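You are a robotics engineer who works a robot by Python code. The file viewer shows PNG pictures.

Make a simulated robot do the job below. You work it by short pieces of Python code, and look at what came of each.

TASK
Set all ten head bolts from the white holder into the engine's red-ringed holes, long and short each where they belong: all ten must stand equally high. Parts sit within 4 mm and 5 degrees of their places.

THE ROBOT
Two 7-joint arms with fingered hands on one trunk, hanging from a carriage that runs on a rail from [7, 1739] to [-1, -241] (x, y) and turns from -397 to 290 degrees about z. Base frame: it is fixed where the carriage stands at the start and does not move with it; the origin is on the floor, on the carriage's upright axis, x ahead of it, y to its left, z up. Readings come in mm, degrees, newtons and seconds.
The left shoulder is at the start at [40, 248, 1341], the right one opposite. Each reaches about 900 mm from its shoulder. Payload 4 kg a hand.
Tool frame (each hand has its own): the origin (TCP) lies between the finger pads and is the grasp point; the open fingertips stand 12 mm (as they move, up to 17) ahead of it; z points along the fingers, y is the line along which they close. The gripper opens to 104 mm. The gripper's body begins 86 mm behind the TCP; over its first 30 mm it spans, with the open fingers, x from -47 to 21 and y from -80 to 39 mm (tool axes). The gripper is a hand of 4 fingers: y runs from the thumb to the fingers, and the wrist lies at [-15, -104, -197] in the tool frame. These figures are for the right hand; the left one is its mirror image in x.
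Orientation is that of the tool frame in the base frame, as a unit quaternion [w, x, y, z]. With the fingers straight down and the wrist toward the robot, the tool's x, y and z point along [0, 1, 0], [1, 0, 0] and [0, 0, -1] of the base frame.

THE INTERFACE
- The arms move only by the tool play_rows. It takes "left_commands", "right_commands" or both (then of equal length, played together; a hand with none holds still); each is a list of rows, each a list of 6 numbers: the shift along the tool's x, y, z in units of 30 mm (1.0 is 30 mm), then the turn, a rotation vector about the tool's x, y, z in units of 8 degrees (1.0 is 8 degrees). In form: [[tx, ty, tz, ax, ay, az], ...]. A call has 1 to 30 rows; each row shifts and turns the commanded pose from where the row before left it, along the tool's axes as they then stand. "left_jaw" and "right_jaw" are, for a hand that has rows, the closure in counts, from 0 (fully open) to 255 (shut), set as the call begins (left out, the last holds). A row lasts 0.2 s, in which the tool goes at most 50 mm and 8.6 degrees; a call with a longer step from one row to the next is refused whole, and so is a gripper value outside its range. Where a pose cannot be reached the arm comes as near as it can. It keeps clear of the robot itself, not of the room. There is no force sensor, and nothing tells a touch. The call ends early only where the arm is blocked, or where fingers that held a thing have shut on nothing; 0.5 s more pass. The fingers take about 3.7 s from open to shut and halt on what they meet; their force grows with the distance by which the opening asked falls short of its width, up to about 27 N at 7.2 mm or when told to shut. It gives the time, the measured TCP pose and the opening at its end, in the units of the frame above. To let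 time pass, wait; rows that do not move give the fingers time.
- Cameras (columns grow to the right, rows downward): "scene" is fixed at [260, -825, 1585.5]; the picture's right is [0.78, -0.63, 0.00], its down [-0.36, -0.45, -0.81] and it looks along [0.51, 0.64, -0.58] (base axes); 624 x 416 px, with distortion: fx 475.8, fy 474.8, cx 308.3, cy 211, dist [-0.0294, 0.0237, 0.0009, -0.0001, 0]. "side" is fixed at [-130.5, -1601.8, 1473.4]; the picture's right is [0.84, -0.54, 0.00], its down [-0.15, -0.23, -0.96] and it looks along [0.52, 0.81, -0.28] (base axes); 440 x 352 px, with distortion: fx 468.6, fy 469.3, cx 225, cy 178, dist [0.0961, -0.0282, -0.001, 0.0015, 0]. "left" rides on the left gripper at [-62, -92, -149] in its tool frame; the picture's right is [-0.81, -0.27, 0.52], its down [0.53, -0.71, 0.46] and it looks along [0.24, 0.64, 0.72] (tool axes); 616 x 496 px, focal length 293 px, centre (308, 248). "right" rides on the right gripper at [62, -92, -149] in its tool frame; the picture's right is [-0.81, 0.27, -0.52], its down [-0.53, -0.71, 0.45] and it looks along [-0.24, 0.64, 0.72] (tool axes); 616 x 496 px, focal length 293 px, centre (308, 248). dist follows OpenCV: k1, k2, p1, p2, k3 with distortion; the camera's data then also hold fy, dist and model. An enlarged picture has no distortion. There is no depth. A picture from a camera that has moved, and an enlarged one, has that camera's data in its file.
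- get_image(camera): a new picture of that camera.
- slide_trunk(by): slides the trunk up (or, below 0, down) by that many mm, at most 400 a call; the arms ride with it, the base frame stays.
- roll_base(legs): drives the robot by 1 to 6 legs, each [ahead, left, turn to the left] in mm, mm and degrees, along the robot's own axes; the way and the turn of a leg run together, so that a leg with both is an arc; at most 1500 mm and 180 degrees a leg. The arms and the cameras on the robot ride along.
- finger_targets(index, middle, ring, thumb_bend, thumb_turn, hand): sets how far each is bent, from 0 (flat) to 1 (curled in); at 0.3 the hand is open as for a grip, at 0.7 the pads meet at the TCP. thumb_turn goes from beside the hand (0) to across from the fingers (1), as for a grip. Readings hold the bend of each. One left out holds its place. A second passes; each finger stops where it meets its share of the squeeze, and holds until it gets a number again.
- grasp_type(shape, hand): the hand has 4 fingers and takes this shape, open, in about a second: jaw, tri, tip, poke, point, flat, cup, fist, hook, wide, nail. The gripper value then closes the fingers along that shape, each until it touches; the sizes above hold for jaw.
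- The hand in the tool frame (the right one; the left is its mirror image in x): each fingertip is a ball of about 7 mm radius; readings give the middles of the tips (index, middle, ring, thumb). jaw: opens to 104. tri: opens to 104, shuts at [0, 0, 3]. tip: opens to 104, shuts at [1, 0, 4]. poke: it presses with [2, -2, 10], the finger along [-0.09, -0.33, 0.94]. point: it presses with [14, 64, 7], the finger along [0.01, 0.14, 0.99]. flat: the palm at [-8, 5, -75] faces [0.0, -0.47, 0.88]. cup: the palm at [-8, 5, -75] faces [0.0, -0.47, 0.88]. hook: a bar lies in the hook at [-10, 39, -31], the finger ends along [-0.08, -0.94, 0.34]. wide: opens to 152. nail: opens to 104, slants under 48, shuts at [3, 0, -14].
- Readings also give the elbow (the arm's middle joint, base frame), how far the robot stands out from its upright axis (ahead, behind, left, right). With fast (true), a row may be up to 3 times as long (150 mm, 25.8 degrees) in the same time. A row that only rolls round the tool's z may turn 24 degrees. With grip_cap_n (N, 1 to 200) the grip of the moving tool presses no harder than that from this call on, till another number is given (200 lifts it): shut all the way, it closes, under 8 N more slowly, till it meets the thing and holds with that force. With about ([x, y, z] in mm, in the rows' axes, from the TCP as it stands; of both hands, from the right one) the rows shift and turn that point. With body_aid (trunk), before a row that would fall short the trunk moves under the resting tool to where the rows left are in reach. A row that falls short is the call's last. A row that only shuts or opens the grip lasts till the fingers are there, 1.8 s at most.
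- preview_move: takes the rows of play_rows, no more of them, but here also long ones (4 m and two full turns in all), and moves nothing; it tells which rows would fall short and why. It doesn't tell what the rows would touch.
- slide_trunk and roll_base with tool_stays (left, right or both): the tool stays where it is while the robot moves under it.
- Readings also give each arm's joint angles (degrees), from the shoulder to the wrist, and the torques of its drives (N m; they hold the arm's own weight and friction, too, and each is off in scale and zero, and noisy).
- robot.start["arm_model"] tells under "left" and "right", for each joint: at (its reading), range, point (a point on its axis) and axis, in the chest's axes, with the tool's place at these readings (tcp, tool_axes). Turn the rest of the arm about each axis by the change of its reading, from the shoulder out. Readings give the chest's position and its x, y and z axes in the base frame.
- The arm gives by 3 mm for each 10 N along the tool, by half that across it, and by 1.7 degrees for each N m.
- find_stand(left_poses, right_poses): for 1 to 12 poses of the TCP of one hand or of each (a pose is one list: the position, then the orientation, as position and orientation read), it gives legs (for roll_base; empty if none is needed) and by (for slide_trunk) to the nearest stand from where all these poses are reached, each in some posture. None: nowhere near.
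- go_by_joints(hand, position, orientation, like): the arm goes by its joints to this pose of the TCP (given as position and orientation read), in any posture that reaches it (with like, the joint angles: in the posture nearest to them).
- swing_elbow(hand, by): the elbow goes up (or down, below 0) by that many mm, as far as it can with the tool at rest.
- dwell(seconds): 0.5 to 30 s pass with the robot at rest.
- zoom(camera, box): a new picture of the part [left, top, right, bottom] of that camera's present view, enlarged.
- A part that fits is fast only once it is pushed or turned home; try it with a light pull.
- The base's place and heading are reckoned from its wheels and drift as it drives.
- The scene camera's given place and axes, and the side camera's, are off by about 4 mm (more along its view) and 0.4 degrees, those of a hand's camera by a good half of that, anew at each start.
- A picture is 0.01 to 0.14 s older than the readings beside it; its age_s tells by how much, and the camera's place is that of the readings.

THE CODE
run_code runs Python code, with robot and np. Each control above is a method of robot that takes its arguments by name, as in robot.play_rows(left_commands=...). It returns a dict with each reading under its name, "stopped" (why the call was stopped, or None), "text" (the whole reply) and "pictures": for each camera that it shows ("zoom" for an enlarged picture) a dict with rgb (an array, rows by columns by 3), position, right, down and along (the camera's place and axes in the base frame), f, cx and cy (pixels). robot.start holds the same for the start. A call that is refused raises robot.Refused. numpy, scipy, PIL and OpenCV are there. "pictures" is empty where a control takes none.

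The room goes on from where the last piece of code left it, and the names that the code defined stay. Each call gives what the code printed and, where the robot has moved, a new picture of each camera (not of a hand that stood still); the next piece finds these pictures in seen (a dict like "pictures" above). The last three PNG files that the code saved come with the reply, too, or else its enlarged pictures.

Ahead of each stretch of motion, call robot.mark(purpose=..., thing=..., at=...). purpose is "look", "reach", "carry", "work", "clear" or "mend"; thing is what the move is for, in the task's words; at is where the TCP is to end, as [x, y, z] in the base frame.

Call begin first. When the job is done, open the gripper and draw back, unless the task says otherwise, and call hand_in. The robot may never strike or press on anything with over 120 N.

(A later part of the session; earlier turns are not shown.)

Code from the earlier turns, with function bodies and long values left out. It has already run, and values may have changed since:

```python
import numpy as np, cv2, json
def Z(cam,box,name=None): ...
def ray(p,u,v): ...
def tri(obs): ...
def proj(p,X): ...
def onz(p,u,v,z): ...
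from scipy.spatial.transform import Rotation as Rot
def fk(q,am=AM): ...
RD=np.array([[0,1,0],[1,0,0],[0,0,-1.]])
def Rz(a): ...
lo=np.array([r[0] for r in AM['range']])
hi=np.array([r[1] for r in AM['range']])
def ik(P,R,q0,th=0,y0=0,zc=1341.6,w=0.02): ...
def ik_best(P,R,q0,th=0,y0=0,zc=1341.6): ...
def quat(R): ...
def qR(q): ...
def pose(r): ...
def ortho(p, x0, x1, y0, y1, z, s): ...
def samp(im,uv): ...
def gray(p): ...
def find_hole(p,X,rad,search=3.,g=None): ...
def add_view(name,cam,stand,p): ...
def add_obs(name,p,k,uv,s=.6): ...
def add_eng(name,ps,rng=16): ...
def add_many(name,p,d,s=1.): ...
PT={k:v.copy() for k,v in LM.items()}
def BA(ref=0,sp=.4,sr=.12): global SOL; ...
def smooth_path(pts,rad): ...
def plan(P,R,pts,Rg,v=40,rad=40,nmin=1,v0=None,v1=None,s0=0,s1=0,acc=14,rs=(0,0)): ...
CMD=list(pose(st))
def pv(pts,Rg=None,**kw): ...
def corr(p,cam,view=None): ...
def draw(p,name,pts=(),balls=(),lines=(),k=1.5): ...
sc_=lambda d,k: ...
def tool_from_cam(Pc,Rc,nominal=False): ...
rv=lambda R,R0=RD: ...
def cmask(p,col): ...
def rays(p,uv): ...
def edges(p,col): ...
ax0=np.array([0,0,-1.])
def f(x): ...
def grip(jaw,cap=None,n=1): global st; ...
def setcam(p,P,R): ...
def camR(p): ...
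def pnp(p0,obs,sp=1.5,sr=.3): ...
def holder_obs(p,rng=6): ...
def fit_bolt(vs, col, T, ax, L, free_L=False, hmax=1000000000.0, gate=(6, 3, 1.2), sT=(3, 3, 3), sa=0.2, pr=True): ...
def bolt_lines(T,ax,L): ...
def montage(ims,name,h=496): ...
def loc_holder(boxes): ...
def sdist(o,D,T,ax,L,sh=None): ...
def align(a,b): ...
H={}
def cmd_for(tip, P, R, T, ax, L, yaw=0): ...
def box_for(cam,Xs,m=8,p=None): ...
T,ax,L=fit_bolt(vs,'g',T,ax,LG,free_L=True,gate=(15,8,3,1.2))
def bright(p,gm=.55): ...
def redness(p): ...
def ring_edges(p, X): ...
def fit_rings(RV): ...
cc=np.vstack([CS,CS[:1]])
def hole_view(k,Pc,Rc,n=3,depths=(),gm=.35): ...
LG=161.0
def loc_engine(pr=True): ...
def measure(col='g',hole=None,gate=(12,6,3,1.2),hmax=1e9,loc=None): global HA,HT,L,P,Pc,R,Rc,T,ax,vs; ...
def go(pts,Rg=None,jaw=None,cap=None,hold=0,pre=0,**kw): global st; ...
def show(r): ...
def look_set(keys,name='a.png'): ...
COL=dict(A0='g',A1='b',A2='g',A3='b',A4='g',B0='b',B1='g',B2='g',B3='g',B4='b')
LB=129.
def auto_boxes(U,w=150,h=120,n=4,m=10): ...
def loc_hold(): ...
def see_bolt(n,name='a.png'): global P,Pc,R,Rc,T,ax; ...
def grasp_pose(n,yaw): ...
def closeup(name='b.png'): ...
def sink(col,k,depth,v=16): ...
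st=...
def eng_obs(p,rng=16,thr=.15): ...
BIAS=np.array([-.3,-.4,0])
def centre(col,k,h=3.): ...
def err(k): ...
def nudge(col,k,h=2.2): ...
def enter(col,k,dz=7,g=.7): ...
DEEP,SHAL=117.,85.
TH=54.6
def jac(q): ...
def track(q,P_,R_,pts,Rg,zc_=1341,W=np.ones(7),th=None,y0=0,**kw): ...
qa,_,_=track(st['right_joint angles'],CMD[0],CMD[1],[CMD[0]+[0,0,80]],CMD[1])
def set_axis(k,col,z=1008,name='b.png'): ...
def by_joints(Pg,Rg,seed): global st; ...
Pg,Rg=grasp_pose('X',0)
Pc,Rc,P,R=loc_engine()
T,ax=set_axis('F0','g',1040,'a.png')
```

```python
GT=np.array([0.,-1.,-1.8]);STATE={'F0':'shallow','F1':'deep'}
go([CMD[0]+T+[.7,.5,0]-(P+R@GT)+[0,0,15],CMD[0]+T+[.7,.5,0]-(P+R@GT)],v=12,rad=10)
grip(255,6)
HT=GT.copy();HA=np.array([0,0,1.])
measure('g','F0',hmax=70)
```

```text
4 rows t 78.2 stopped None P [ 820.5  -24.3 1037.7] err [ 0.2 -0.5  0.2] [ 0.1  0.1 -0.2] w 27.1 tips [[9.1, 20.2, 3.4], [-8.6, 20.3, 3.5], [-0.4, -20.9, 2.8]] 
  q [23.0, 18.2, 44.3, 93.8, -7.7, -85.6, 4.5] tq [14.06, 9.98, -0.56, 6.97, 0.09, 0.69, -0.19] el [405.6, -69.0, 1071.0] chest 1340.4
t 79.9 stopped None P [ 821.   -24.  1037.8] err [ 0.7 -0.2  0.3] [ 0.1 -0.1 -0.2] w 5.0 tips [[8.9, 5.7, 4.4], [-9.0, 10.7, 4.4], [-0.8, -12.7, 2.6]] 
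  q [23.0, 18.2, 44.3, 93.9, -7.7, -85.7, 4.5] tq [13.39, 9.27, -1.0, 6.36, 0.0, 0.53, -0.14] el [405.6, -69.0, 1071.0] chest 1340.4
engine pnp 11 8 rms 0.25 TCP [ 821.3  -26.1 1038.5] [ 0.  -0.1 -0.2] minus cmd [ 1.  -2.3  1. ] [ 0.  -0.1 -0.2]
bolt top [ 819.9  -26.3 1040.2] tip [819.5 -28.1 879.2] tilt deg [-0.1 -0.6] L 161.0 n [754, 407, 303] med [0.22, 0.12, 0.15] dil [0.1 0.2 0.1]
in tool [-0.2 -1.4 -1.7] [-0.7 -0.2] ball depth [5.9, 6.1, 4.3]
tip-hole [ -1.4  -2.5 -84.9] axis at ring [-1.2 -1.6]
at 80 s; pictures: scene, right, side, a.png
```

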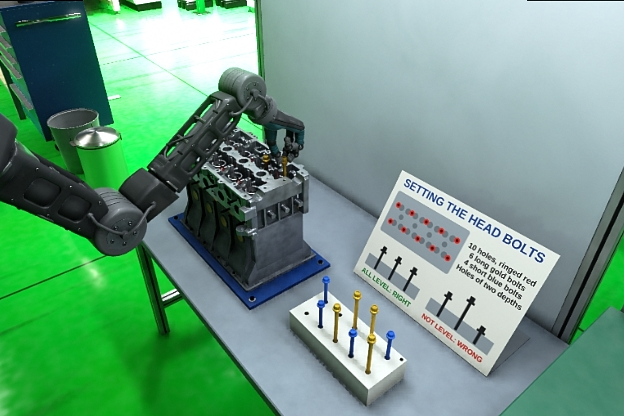

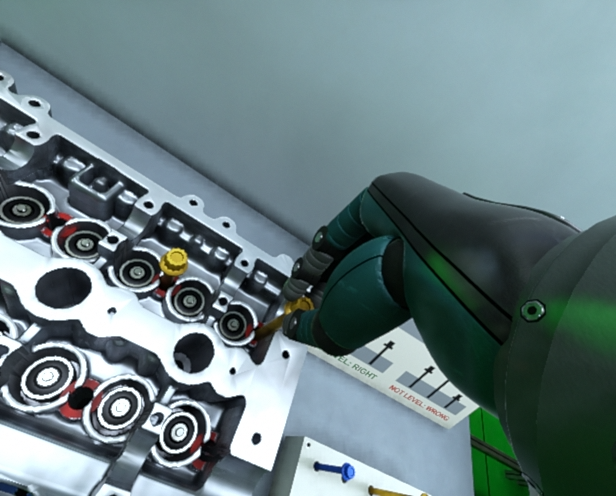

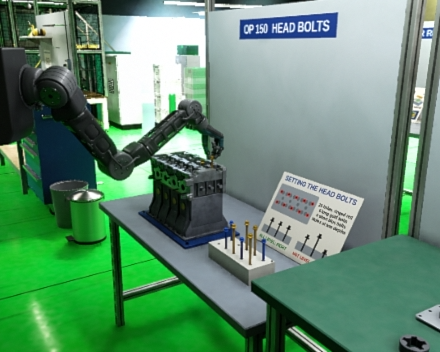

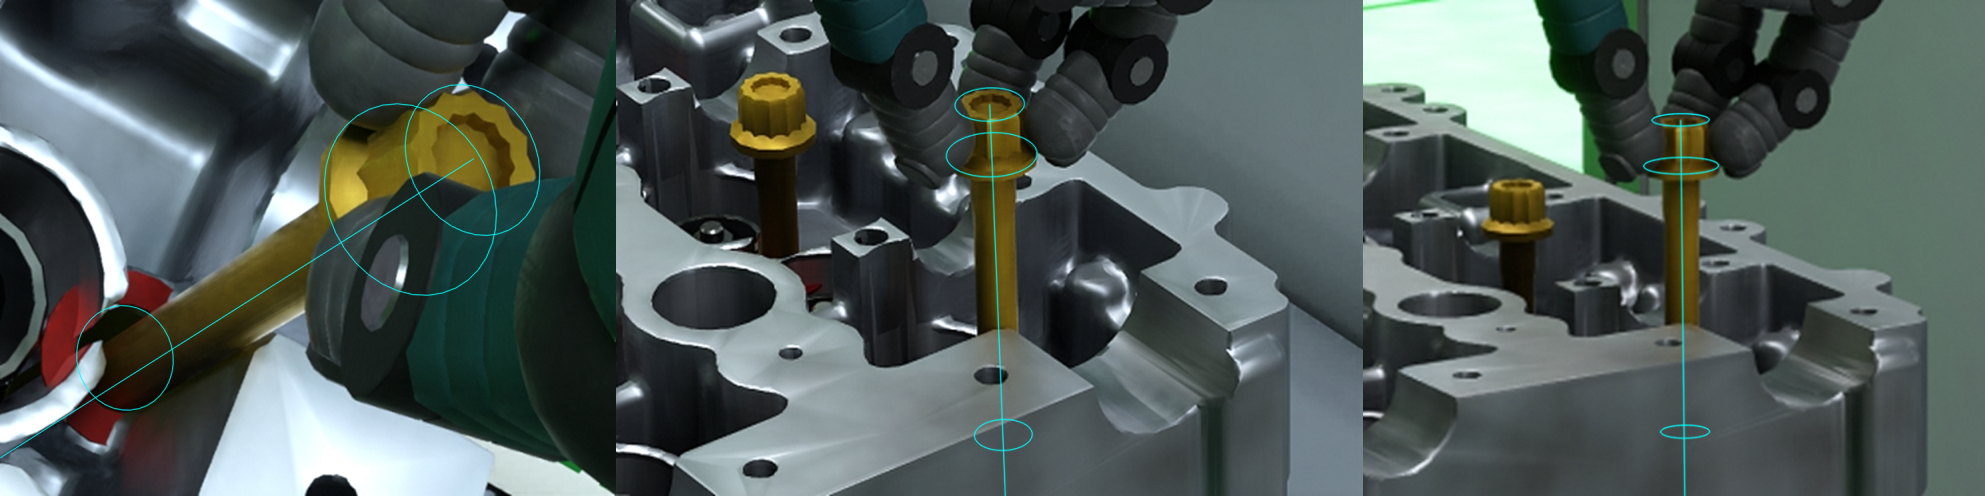

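```python
robot.mark(purpose='carry',thing='long head bolt to the next red-ringed hole',at=[739,-25,1010])
def hop(col,k0,k,yaw=0,h=1003,top=1016):
    # out of hole k0 and over hole k, tip ending at height h
    Pg,Rg=cmd_for(np.r_[H[k][:2],h],P,R,T,ax,L,yaw)
    zt=Pg[2]+top-h;c=CMD[0]+np.r_[(H[k0]-T)[:2]*.7,0];out=H[k0][2]-(T+ax*L)[2]
    go([c+[0,0,25],np.r_[c[:2],zt],np.r_[Pg[:2],zt],Pg],Rg,v=30,v0=20,s0=out,rad=[10,22,20],acc=9,rs=(out+25,10),hold=1)
    measure(col,k)
hop('g','F0','N0')
```

```text
13 rows t 82.8 stopped None P [ 739.7  -22.6 1158.8] err [ 0.3 -0.1 -2.5] [ 0.2 -0.  -0.2] w 4.7 tips [[8.7, 6.9, 4.4], [-9.3, 10.2, 5.0], [-0.3, -11.5, 3.7]] 
  q [26.0, 18.7, 41.3, 115.1, -9.5, -109.1, 3.0] tq [13.88, 8.61, -0.87, 4.85, 0.07, 0.9, -0.17] el [414.8, -54.5, 1080.2] chest 1340.4
engine pnp 34 25 rms 0.33 TCP [ 739.9  -23.9 1159.6] [ 0.8 -0.2 -0.2] minus cmd [ 0.5 -1.4 -1.7] [ 0.2 -0.1 -0.2]
bolt top [ 739.   -24.1 1161.6] tip [ 737.5  -20.1 1000.7] tilt deg [-0.6  1.4] L 161.0 n [917, 648, 428] med [0.08, 0.28, 0.13] dil [ 0.1  0.1 -0.1]
in tool [-0.2 -0.8 -2. ] [ 0.6 -0.8] ball depth [6.4, 6.7, 5.8]
tip-hole [-1.5  4.9 36.5] axis at ring [-1.9  5.8]
at 83 s; pictures: scene, right, side, a.png
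```

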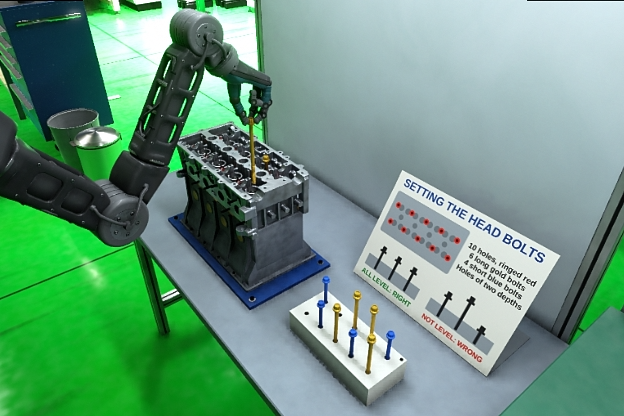

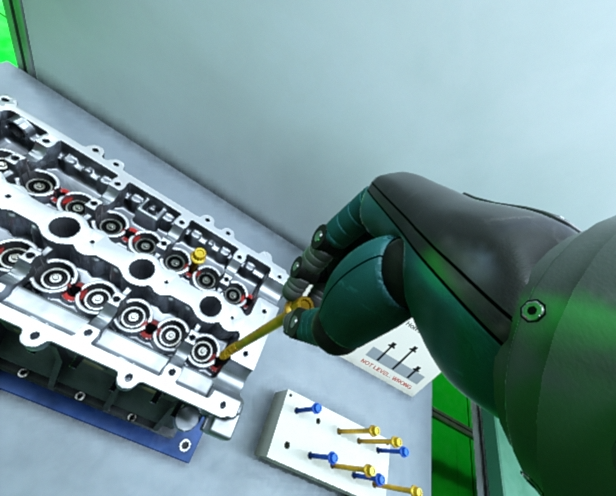

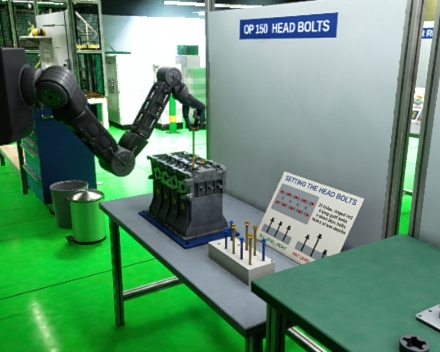

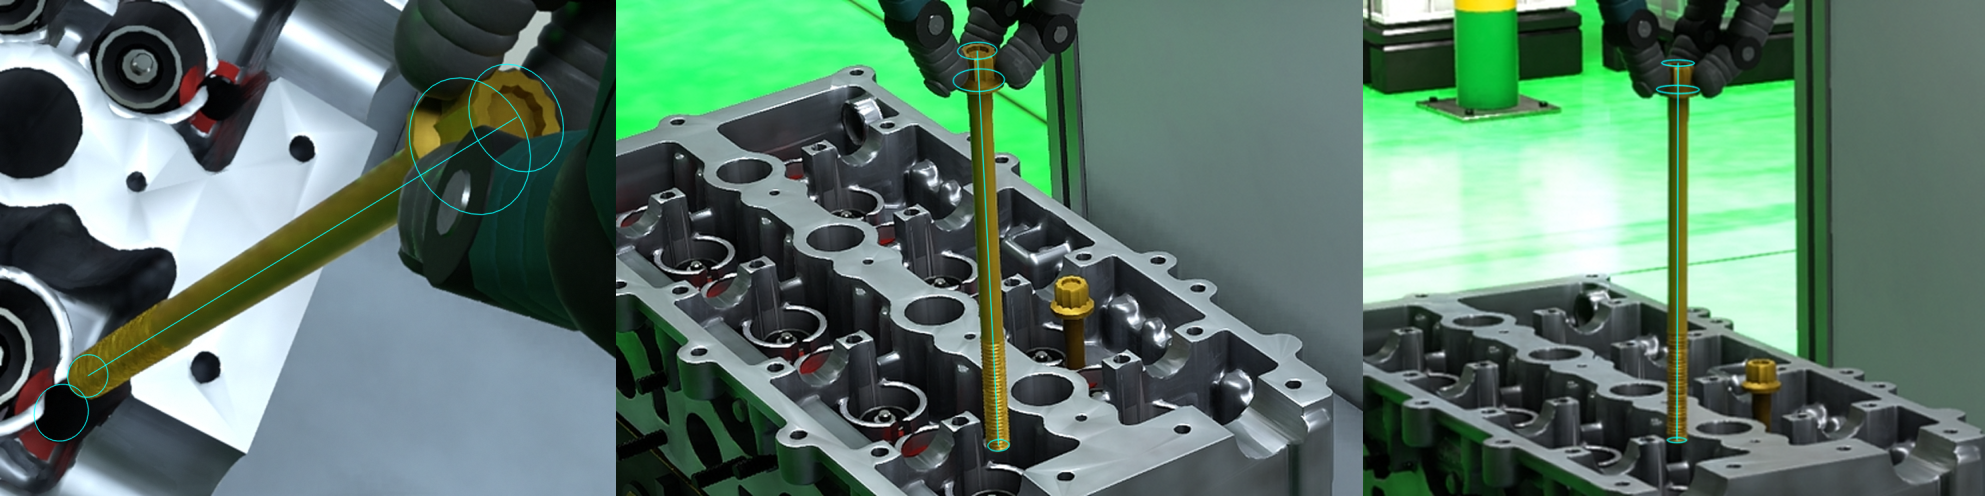

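```python
def approach(col,k,h=5.):
    Pg,Rg=cmd_for(H[k]+BIAS+[0,0,h],P,R,T,ax,L)
    go([np.r_[Pg[:2],Pg[2]+(CMD[0][2]-Pg[2])*.6],Pg],Rg,v=12,v1=4,s1=3,rad=8,acc=8,rs=(0,(CMD[0][2]-Pg[2])*.5),hold=1)
    measure(col,k);return np.abs(err(k)[:2]).max()
def insert(col,k):
    e=approach(col,k)
    for i in range(2):
        if e<1.0 or e>6: break
        e=nudge(col,k,2.5)
    if e>=1.2: print('not centred');return False
    return enter(col,k)
def try_hole(k):
    if not insert('g',k): return None
    d=sink('g',k,SHAL+6,v=22)
    STATE[k]='deep' if d>SHAL+3.5 else 'shallow';print('=====',k,STATE[k],STATE);return STATE[k]
try_hole('N0')
```

```text
6 rows t 84.1 stopped None P [ 739.8  -24.3 1129.9] err [ 0.7 -0.4  0. ] [ 0.1  0.5 -0.2] w 4.3 tips [[8.7, 6.9, 4.4], [-9.3, 10.2, 5.0], [-0.3, -11.5, 3.7]] 
  q [22.3, 16.5, 41.7, 115.0, -10.0, -105.0, 3.4] tq [13.13, 8.2, -0.66, 5.62, 0.07, 0.99, -0.17] el [398.0, -61.0, 1066.5] chest 1340.4
engine pnp 27 22 rms 0.37 TCP [ 740.2  -25.  1130.4] [-0.8 -0.5 -0.1] minus cmd [ 1.1 -1.1  0.6] [-0.   0.2 -0.2]
bolt top [ 739.7  -25.3 1132.1] tip [737.4 -23.4 971.2] tilt deg [-0.8  0.7] L 161.0 n [909, 637, 422] med [0.16, 0.29, 0.09] dil [ 0.1  0.2 -0.1]
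in tool [-0.3 -0.5 -1.7] [ 1.5 -1.3] ball depth [6.1, 6.2, 5.6]
tip-hole [-1.5  1.6  7. ] axis at ring [-1.6  1.7]
4 rows t 85.2 stopped None P [ 742.   -25.9 1125.8] err [ 1.7 -0.   0.5] [ 0.1  0.5 -0.2] w 4.3 tips [[8.7, 6.9, 4.4], [-9.3, 10.2, 5.0], [-0.3, -11.5, 3.7]] 
  q [22.0, 16.4, 42.2, 114.8, -9.7, -104.3, 3.2] tq [12.64, 8.18, -0.81, 5.68, -0.06, 1.0, -0.11] el [396.3, -68.3, 1068.9] chest 1340.4
engine pnp 23 19 rms 0.33 TCP [ 741.9  -27.8 1126.6] [-0.8 -0.5 -0.1] minus cmd [ 1.6 -1.9  1.3] [-0.   0.2 -0.1]
bolt top [ 741.7  -28.3 1127.9] tip [738.7 -26.3 967. ] tilt deg [-1.1  0.7] L 161.0 n [894, 597, 437] med [0.14, 0.29, 0.36] dil [ 0.1  0.1 -0.1]
in tool [-0.5 -0.2 -1.3] [ 1.5 -1.6] ball depth [5.8, 5.8, 5.3]
tip-hole [-0.2 -1.3  2.8] axis at ring [-0.3 -1.3]
4 rows t 86.5 stopped None P [ 740.5  -24.4 1115.6] err [0.3 0.8 0.1] [ 0.1  0.5 -0.2] w 4.3 tips [[8.7, 6.9, 4.4], [-9.3, 10.2, 5.0], [-0.3, -11.5, 3.7]] 
  q [20.8, 15.3, 42.5, 114.8, -9.7, -102.9, 3.4] tq [13.44, 8.86, -0.96, 5.84, -0.03, 0.92, -0.16] el [386.1, -66.2, 1063.0] chest 1340.4
engine pnp 25 20 rms 0.32 TCP [ 740.8  -27.2 1115.2] [-0.8 -0.4 -0.1] minus cmd [ 0.5 -2.  -0.3] [-0.   0.2 -0.2]
bolt top [ 740.1  -27.3 1117.2] tip [737.5 -25.8 956.2] tilt deg [-0.9  0.5] L 161.0 n [827, 605, 404] med [0.1, 0.26, 0.19] dil [ 0.1  0.2 -0. ]
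in tool [-0.2 -0.7 -2. ] [ 1.3 -1.4] ball depth [6.4, 6.5, 5.9]
tip-hole [-1.4 -0.8 -7.9] axis at ring [-1.3 -0.9]
== depth 7.9
6 rows t 88.1 stopped None P [ 741.7  -24.1 1037.6] err [ 2.6 -1.2  5.2] [ 0.2 -0.3 -0.2] w 4.4 tips [[9.7, 6.1, 4.1], [-9.2, 8.9, 4.5], [-0.8, -11.9, 3.1]] 
  q [8.2, 14.1, 40.8, 112.8, -4.5, -90.5, 12.1] tq [6.19, 5.54, 0.27, 2.72, 0.16, -0.49, -0.25] el [343.0, -114.0, 1038.3] chest 1339.5
engine pnp 21 17 rms 0.29 TCP [ 742.3  -25.5 1037.4] [-1.1 -2.  -0.2] minus cmd [ 3.2 -2.6  4.9] [ 0.3 -0.4 -0.1]
bolt top [ 741.8  -26.  1040.2] tip [739.4 -25.9 879.2] tilt deg [-0.8  0. ] L 161.0 n [759, 424, 331] med [0.21, 0.1, 0.13] dil [0.  0.2 0.1]
in tool [-0.5 -0.5 -2.9] [ 1.1 -2.9] ball depth [6.8, 6.7, 6.5]
tip-hole [  0.4  -0.9 -84.9] axis at ring [ 1.7 -0.9]
== depth 84.9 of 91.0 asked
===== N0 shallow {'F0': 'shallow', 'F1': 'deep', 'N0': 'shallow'}
at 88 s; pictures: scene, right, side, a.png
```

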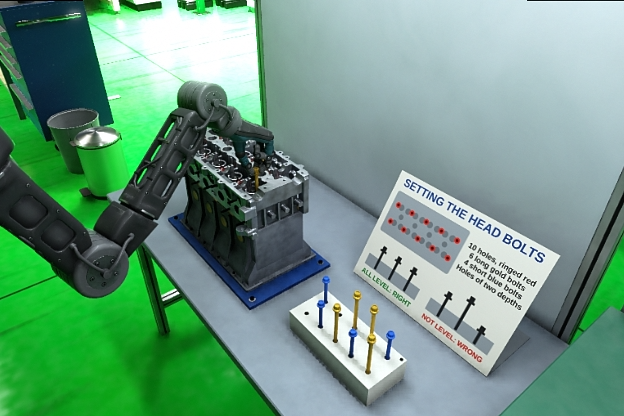

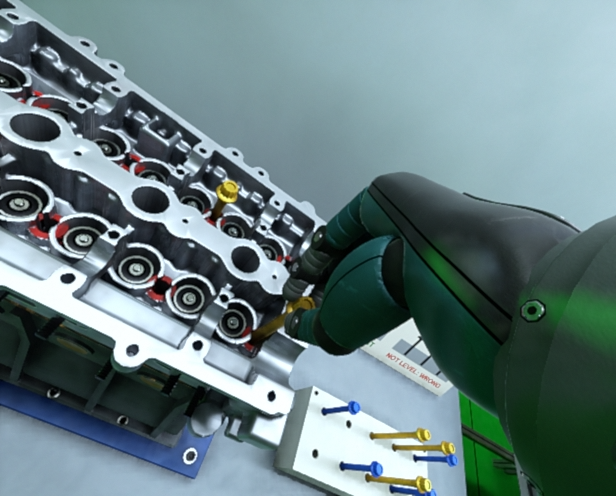

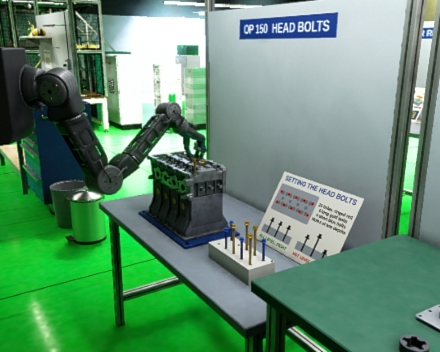

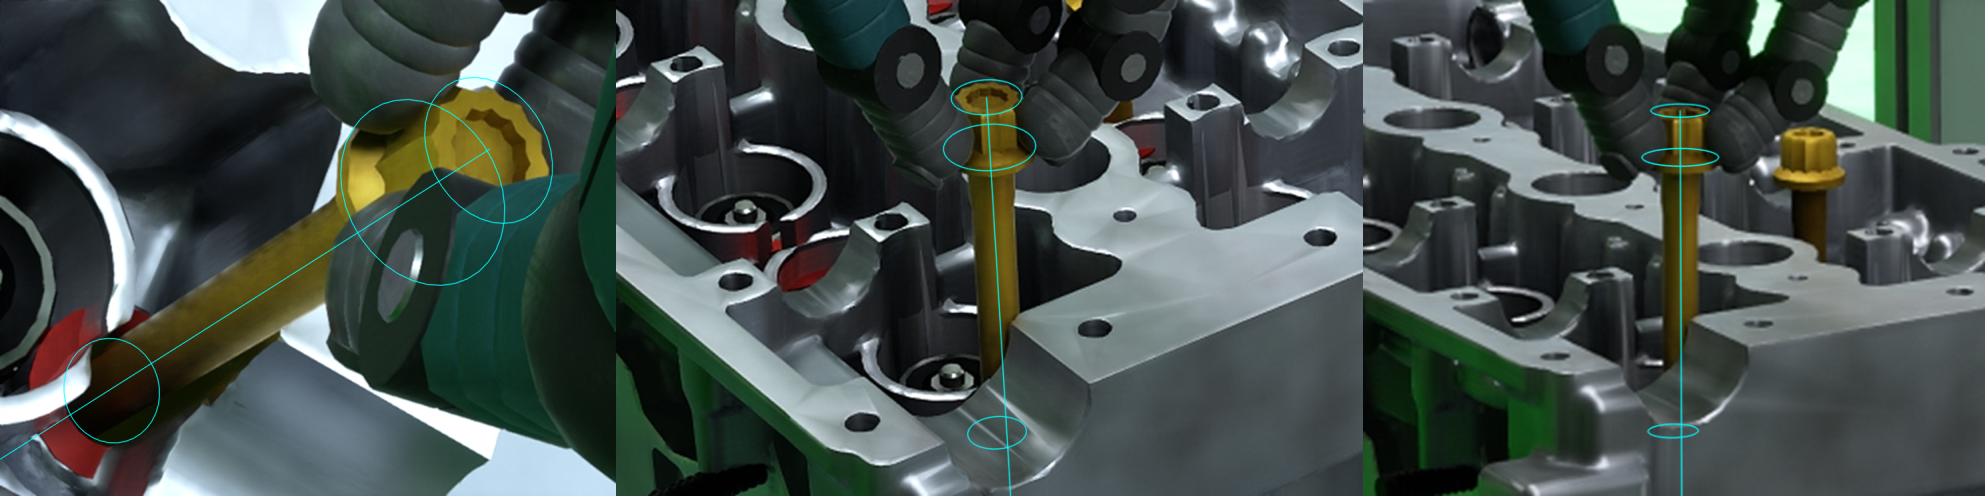

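```python
def save_free():
    global FREE
    FREE=(P-CMD[0],R@CMD[1].T,HT.copy(),HA.copy())
def load_free():
    global P,R,T,ax,HT,HA
    P=CMD[0]+FREE[0];R=FREE[1]@CMD[1];HT,HA=FREE[2].copy(),FREE[3].copy();T=P+R@HT;ax=R@HA
a_=np.r_[np.radians([1.3,-1.4]),1];FREE=(np.array([.7,-1.7,-.3]),Rot.from_rotvec(np.radians([0,.2,-.2])).as_matrix(),np.array([-.2,-.6,-1.9]),a_/np.linalg.norm(a_))
def try_hole(k):
    if not insert('g',k): return None
    save_free()
    d=sink('g',k,SHAL+5.5,v=22)
    STATE[k]='deep' if d>SHAL+3 else 'shallow';print('=====',k,STATE[k],STATE);return STATE[k]
robot.mark(purpose='carry',thing='long head bolt to the next red-ringed hole',at=[739,55,1010])
load_free();hop('g','N0','N1',h=1001,top=1014)
if np.linalg.norm(err('N1')[:2])<12 and HT[2]<1.5: try_hole('N1')
```

```text
13 rows t 90.9 stopped None P [ 738.4   57.  1160. ] err [-1.   0.3 -0.4] [ 0.2  0.1 -0.3] w 6.4 tips [[9.7, 6.6, 2.5], [-9.2, 8.9, 4.5], [-0.8, -11.9, 3.1]] 
  q [26.6, 22.0, 26.6, 111.1, -9.7, -108.8, 16.6] tq [15.32, 7.54, 0.7, 5.6, -0.21, 1.01, -0.14] el [427.7, -59.1, 1087.8] chest 1340.0
engine pnp 32 28 rms 0.38 TCP [ 740.    54.6 1161.2] [-1.1 -1.5 -0.2] minus cmd [ 0.7 -2.1  0.8] [ 0.2  0.1 -0.2]
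bolt top [ 739.4   53.8 1163.4] tip [ 738.2   54.7 1002.4] tilt deg [-0.4  0.3] L 161.0 n [959, 664, 513] med [0.13, 0.33, 0.38] dil [ 0.2  0.  -0.4]
in tool [-0.8 -0.6 -2.2] [ 1.4 -1.9] ball depth [4.7, 6.1, 5.6]
tip-hole [-1.2 -0.1 38.3] axis at ring [-1.5  0.1]
6 rows t 92.2 stopped None P [ 737.8   57.1 1127.2] err [-1.3 -0.2  0.1] [ 0.2  0.1 -0.2] w 6.5 tips [[8.2, 6.7, 4.0], [-9.2, 8.9, 4.5], [-0.4, -11.5, 2.9]] 
  q [22.1, 19.7, 27.5, 111.4, -10.1, -104.2, 17.7] tq [14.67, 7.39, 0.48, 5.95, -0.3, 1.0, -0.08] el [404.6, -70.7, 1072.5] chest 1340.0
engine pnp 26 24 rms 0.39 TCP [ 739.4   54.6 1127.1] [-1.4 -2.  -0.2] minus cmd [ 0.3 -2.7  0. ] [ 0.2  0.  -0.2]
bolt top [ 738.3   54.1 1129.8] tip [739.8  53.6 968.8] tilt deg [ 0.5 -0.2] L 161.0 n [901, 668, 420] med [0.12, 0.31, 0.25] dil [ 0.2  0.1 -0. ]
in tool [-0.5 -1.  -2.6] [ 1.2 -1.4] ball depth [6.6, 6.7, 5.8]
tip-hole [ 0.4 -1.2  4.6] axis at ring [ 0.4 -1.2]
5 rows t 93.5 stopped None P [ 737.7   57.3 1116.1] err [-0.9 -0.6  0.6] [ 0.2  0.1 -0.2] w 6.5 tips [[8.2, 6.7, 4.0], [-9.2, 8.9, 4.5], [-0.4, -11.5, 2.9]] 
  q [20.9, 18.9, 27.5, 111.2, -10.3, -102.8, 18.2] tq [14.78, 7.57, 0.39, 6.12, -0.38, 0.99, -0.1] el [401.2, -72.4, 1068.1] chest 1340.0
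engine pnp 26 23 rms 0.37 TCP [ 738.7   55.9 1116.4] [-1.4 -1.9 -0.2] minus cmd [ 0.1 -2.   0.9] [ 0.2  0.1 -0.2]
bolt top [ 737.5   55.5 1119.1] tip [738.9  54.5 958.1] tilt deg [ 0.5 -0.4] L 161.0 n [829, 645, 424] med [0.12, 0.29, 0.27] dil [ 0.2  0.2 -0. ]
in tool [-0.4 -1.1 -2.7] [ 1.  -1.4] ball depth [6.7, 6.8, 5.9]
tip-hole [-0.5 -0.4 -6. ] axis at ring [-0.6 -0.3]
== depth 6.0
6 rows t 95.4 stopped None P [ 739.9   56.5 1029.4] err [-0.6 -0.7 -1.6] [ 0.2 -0.  -0.2] w 6.5 tips [[8.2, 6.7, 4.0], [-9.2, 8.9, 4.5], [-0.4, -11.5, 2.9]] 
  q [13.1, 14.2, 29.4, 107.4, -10.3, -90.6, 20.9] tq [13.93, 7.15, 0.67, 6.56, -0.24, 0.78, -0.19] el [357.2, -87.8, 1040.5] chest 1340.0
engine pnp 19 17 rms 0.38 TCP [ 741.7   54.2 1029.3] [-1.3 -1.8 -0.1] minus cmd [ 1.2 -2.9 -1.8] [-0.1 -0.3 -0.1]
bolt top [ 740.6   54.  1032.1] tip [742.1  52.2 871.1] tilt deg [ 0.5 -0.6] L 161.0 n [703, 456, 352] med [0.23, 0.13, 0.16] dil [0.  0.2 0.1]
in tool [-0.3 -1.  -2.9] [ 0.7 -1.3] ball depth [6.8, 7.1, 6.0]
tip-hole [  2.7  -2.6 -93. ] axis at ring [ 1.8 -1.6]
== depth 93.0 of 90.5 asked
===== N1 deep {'F0': 'shallow', 'F1': 'deep', 'N0': 'shallow', 'N1': 'deep'}
at 95 s; pictures: scene, right, side, a.png
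```

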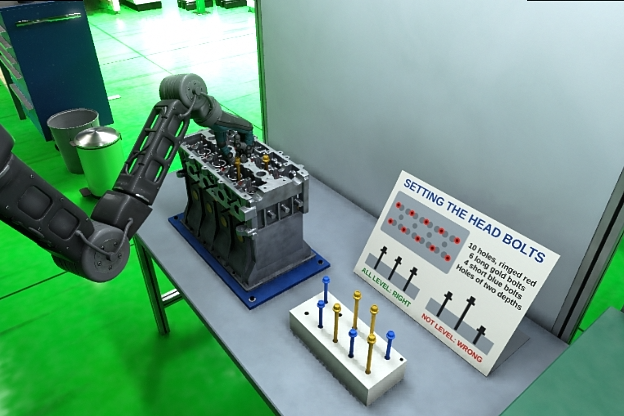

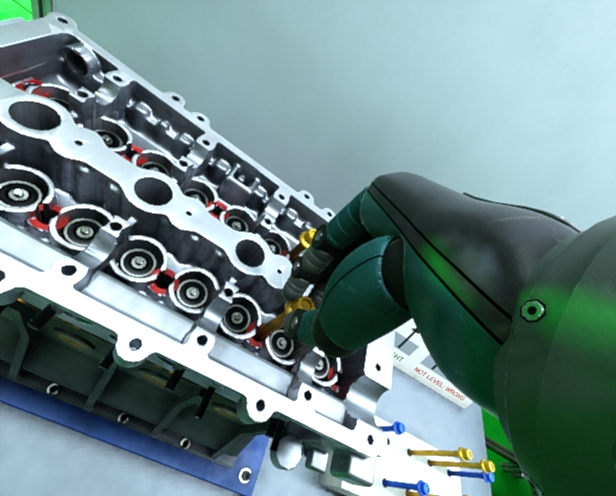

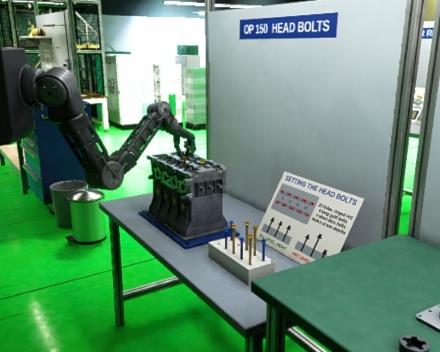

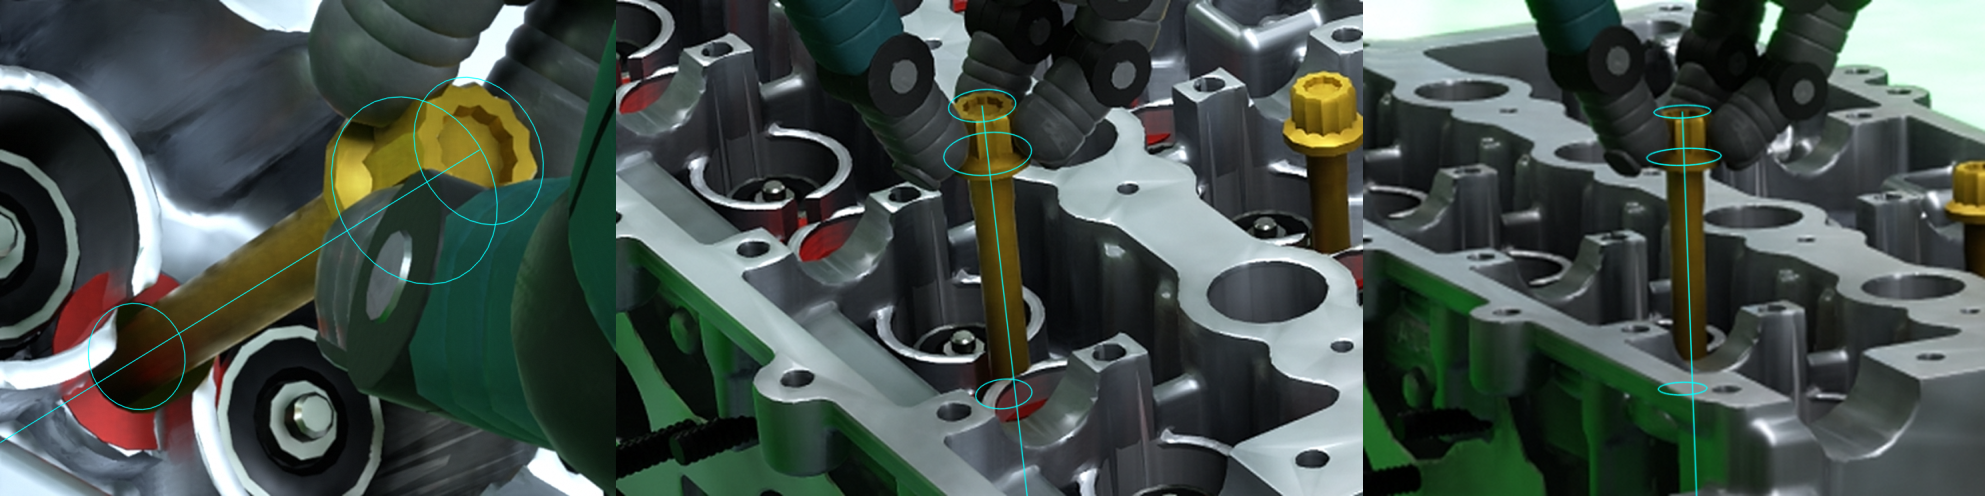

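```python
def lower(col,k,ztop=1010.5,v=14):
    Pg=CMD[0]+np.r_[(H[k]-T)[:2]*.8,ztop-T[2]]
    go([np.r_[Pg[:2],max(Pg[2]+1,CMD[0][2]-15)],Pg],v=v,v1=6,s1=5,rad=8)
def leave_to(k,n,yaw=-10):
    robot.mark(purpose='clear',thing='head bolt set in its hole',at=[float(x) for x in CMD[0].round()])
    grip(188)
    Pg,Rg=grasp_pose(n,yaw);Pg=Pg+[0,1.5,0]
    robot.mark(purpose='reach',thing=('long' if COL[n]=='g' else 'short')+' head bolt in the white holder',at=[float(x) for x in Pg.round()])
    c=CMD[0];m=c+(Pg-c)*(-150-c[1])/(Pg[1]-c[1])
    go([np.r_[c[:2],1066],np.r_[m[:2],1066],Pg+[0,0,115],Pg+[0,0,24]],Rg,v=44,rad=[30,90,60],rs=(30,40),hold=1)
    check_fixed([k]);see_bolt(n)
SET={'F1':'g'}
def check_fixed(keys,name='b.png'):
    ims=[]
    for k in keys:
        col=SET[k];T_=np.r_[H[k][:2],1007.7];ends=[T_+[0,0,25],H[k]]
        v_=[corr(Z('scene',box_for('scene',ends)),'scene'),corr(Z('side',box_for('side',ends,6)),'side')]
        t,a,l=fit_bolt(v_,col,T_,ax0,LG if col=='g' else LB,hmax=30,sa=.01,sT=(1.2,1.2,5),gate=(4,2,1.2));print(k,'== top z %.1f'%t[2],(t-H[k])[:2])
        ims+=[draw(p,None,lines=bolt_lines(t,a,l)[:2]) for p in v_]
    montage(ims[-4:],name,330)
lower('g','N1');SET['N1']='g'
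leave_to('N1','A2')
```

```text
3 rows t 96.2 stopped None P [ 740.7   56.4 1008.6] err [ 1.2 -1.5 -0.8] [ 0.2 -0.  -0.2] w 6.5 tips [[8.2, 6.7, 4.0], [-9.2, 8.9, 4.5], [-0.4, -11.5, 2.9]] 
  q [11.7, 13.2, 29.4, 106.0, -10.6, -87.6, 21.7] tq [13.12, 7.24, 0.31, 6.94, -0.41, 0.95, -0.11] el [351.0, -90.4, 1041.7] chest 1340.0
t 97.4 stopped None P [ 740.7   56.5 1008.6] err [ 1.2 -1.4 -0.8] [ 0.2 -0.  -0.2] w 27.8 tips [[7.4, 20.3, 4.8], [-10.0, 21.1, 4.0], [0.0, -21.8, 3.1]] 
  q [11.7, 13.2, 29.4, 106.0, -10.6, -87.6, 21.7] tq [12.98, 7.5, 0.5, 6.66, -0.29, 0.8, -0.15] el [351.0, -90.4, 1041.7] chest 1340.0
16 rows t 101.0 stopped None P [ 719.8 -331.4  893. ] err [-1.5  1.4  0.1] [-0.2  0.   0. ] w 27.9 tips [[7.4, 20.3, 4.8], [-10.0, 21.1, 4.0], [0.0, -21.8, 3.1]] 
  q [-7.8, 13.5, 77.6, 93.0, 17.5, -68.0, -11.0] tq [0.48, 11.68, 1.44, 7.01, 0.24, 0.88, -0.17] el [291.8, -201.5, 1033.3] chest 1339.6
bolt top [ 739.3   54.7 1009.1] tip [740.1  54.5 848.1] tilt deg [ 0.3 -0.1] L 161.0 n [294, 0] med [0.14, None] dil [0.2 0. ]
N1 == top z 1009.1 [-0.1 -0.1]
holder pnp ['hA2', 'hA3', 'hA4', 'hB1', 'hB2', 'hA0', 'hA1', 'hB0'] rms 1.07 TCP [ 720.1 -333.3  893.9] [ -0.2  -0.1 -10. ] minus cmd [-1.2 -0.5  1.1] [-0.2 -0.1  0. ]
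bolt top [ 720.2 -334.6  871.3] tip [ 719.9 -334.7  710.3] tilt deg [-0.1 -0.1] L 161.0 n [757, 537, 448] med [0.11, 0.1, 0.17] dil [-0.1  0.  -0.1]
in tool [-1.2  0.2 22.7] [ 0.1 -0.2]
at 101 s; pictures: scene, right, side, b.png, a.png
```

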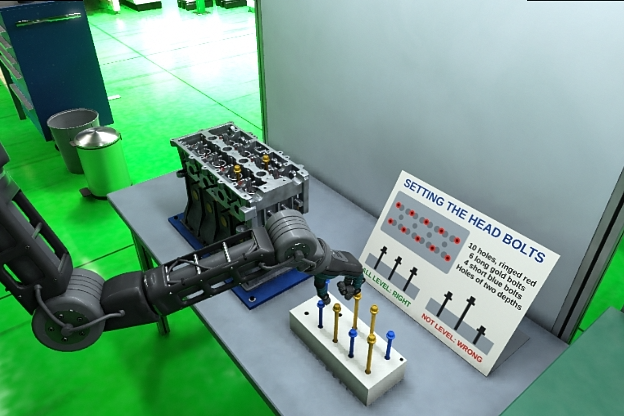

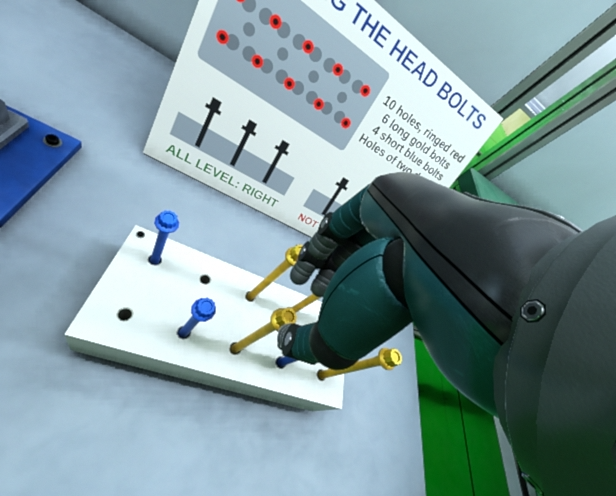

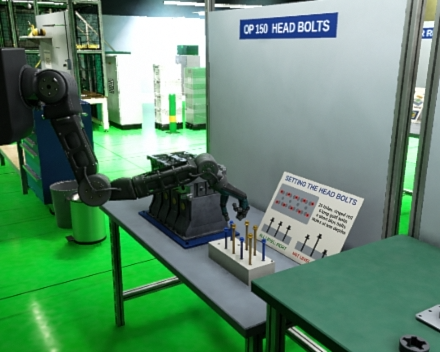

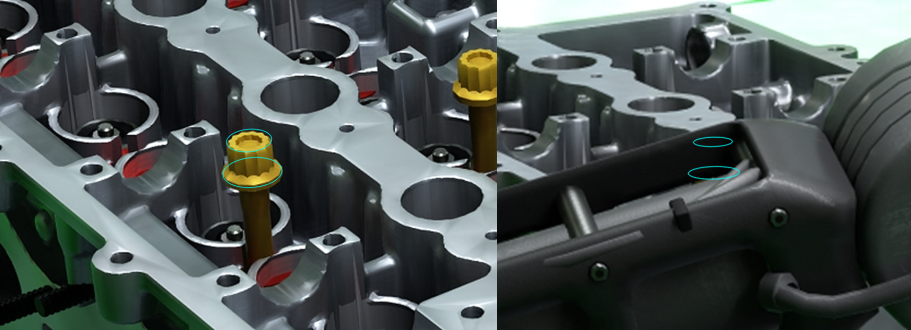

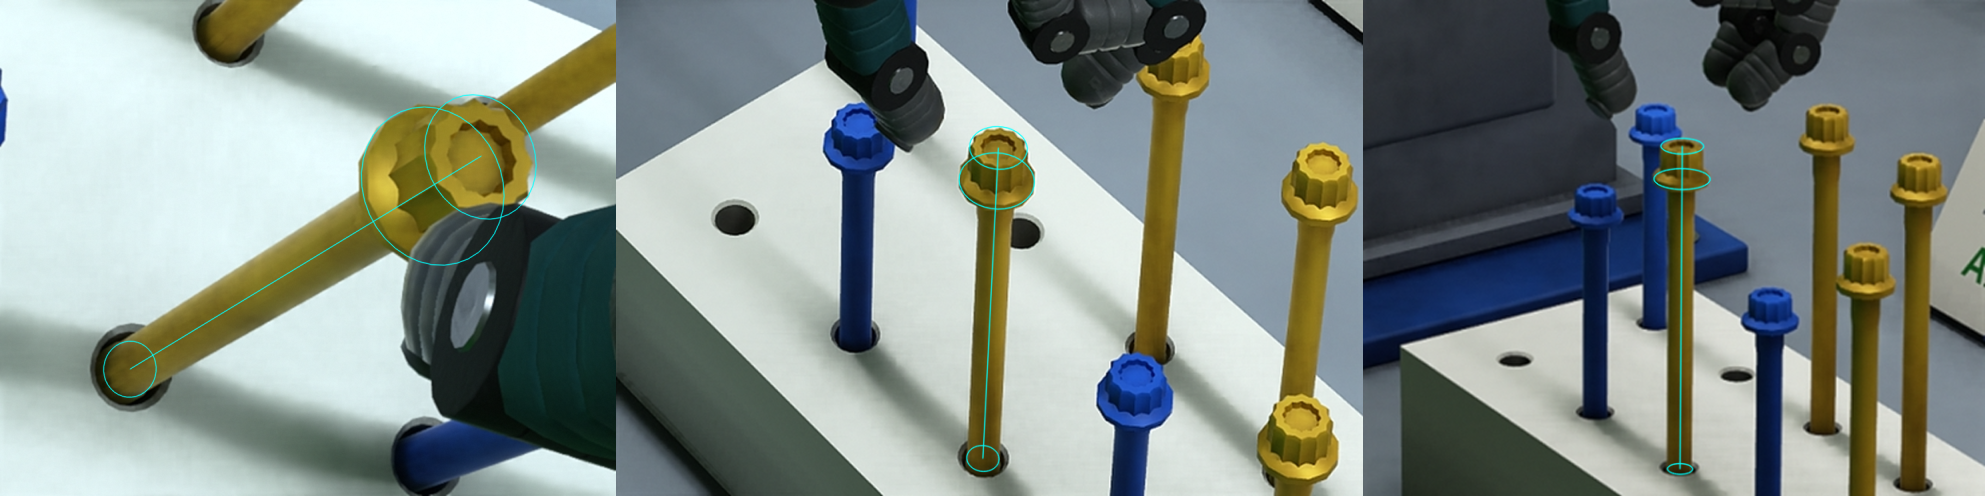

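```python
def take(n):
    global HT,HA
    d=T-(P+R@GT);go([CMD[0]+d+[0,0,-d[2]*.5],CMD[0]+d],v=12,rad=8)
    grip(255,6);see_bolt(n,'b.png');HT=R.T@(T-P);HA=R.T@ax
    return -4<HT[2]<-.3 and np.linalg.norm(HT[:2]-GT[:2])<2.5
def carry(n,k,yaw=0):
    col=COL[n];L_=LG if col=='g' else LB
    robot.mark(purpose='carry',thing=('long' if col=='g' else 'short')+' head bolt to a red-ringed hole',at=[round(H[k][0]),round(H[k][1]),1008])
    a_=np.r_[np.radians([.5,-1.2]),1];a_/=np.linalg.norm(a_)
    Rg=Rz(yaw)@RD;Rg=align(Rg@a_,ax0)@Rg;Pg=np.r_[H[k][:2],1002]-Rg@(HT+a_*L_)+[-.5,2,0]
    c=CMD[0]+np.r_[(PT['h'+n]-T)[:2]*.5,0];zt=1032+L_;m=c+(Pg-c)*(-165-c[1])/(Pg[1]-c[1])
    go([c+[0,0,25],np.r_[c[:2],925+L_],np.r_[m[:2],zt],np.r_[Pg[:2],zt],Pg],Rg,v=42,v0=18,s0=50,rad=[10,45,70,28],acc=9,rs=(180,20),hold=1)
    measure(col,k)
    return np.linalg.norm(err(k)[:2])<14 and HT[2]<1.5
if take('A2'): ok=carry('A2','N2');print(ok)
```

```text
3 rows t 102.1 stopped None P [ 722.8 -333.   867.6] err [ 0.4  1.3 -0.8] [-0.1  0.1  0. ] w 27.9 tips [[7.4, 20.3, 4.8], [-10.0, 21.1, 4.0], [0.0, -21.8, 3.1]] 
  q [-7.5, 13.4, 77.2, 88.9, 17.6, -63.9, -12.0] tq [-0.2, 12.13, 1.51, 7.16, 0.34, 0.89, -0.2] el [292.9, -200.0, 1033.2] chest 1339.6
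t 103.8 stopped None P [ 724.  -334.3  868.8] err [ 1.6 -0.   0.4] [-0.2  0.   0. ] w 4.1 tips [[9.4, 7.3, 4.4], [-9.1, 7.8, 4.2], [0.9, -13.9, 3.1]] 
  q [-7.5, 13.5, 77.2, 89.0, 17.6, -63.9, -12.0] tq [-0.07, 10.05, 1.09, 6.49, 0.14, 0.49, -0.18] el [292.9, -200.0, 1033.2] chest 1339.6
holder pnp ['hA1', 'hA3', 'hB1', 'hB2', 'hA0', 'hB0', 'hA3', 'hA4'] rms 1.04 TCP [ 723.1 -335.6  868.9] [-0.1 -0.3 -9.9] minus cmd [ 0.8 -1.3  0.5] [-0.2 -0.3  0.1]
bolt top [ 721.7 -335.   871.5] tip [ 719.9 -334.2  710.5] tilt deg [-0.6  0.3] L 161.0 n [718, 479, 415] med [0.09, 0.12, 0.18] dil [ 0.   0.1 -0.1]
in tool [ 0.3 -1.6 -2.6] [ 0.3 -1. ]
24 rows t 109.0 stopped None P [ 739.7  137.7 1161.3] err [-1.3  1.4  0.9] [ 0.1 -0.2 -0.1] w 3.0 tips [[8.9, 5.5, 3.7], [-8.8, 7.7, 4.8], [0.3, -12.9, 3.0]] 
  q [29.8, 35.3, 6.5, 103.0, 4.3, -108.3, 39.4] tq [18.1, 8.16, 3.34, 5.3, -0.53, 0.67, -0.16] el [471.9, -93.9, 1128.5] chest 1341.7
engine pnp 39 28 rms 0.32 TCP [ 741.1  135.4 1161.1] [-0.3 -1.3 -0. ] minus cmd [ 0.1 -0.9  0.7] [ 0.2 -0.1 -0. ]
bolt top [ 740.8  134.9 1161.8] tip [ 734.3  139.6 1000.9] tilt deg [-2.3  1.7] L 161.0 n [1046, 627, 522] med [0.13, 0.39, 0.24] dil [ 0.2 -0.1 -0.5]
in tool [-0.6 -0.4 -0.6] [ 2.  -3.6] ball depth [4.3, 4.6, 4.5]
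tip-hole [-5.6  4.9 36.8] axis at ring [-7.1  5.9]
True
at 109 s; pictures: scene, right, side, b.png, a.png
```

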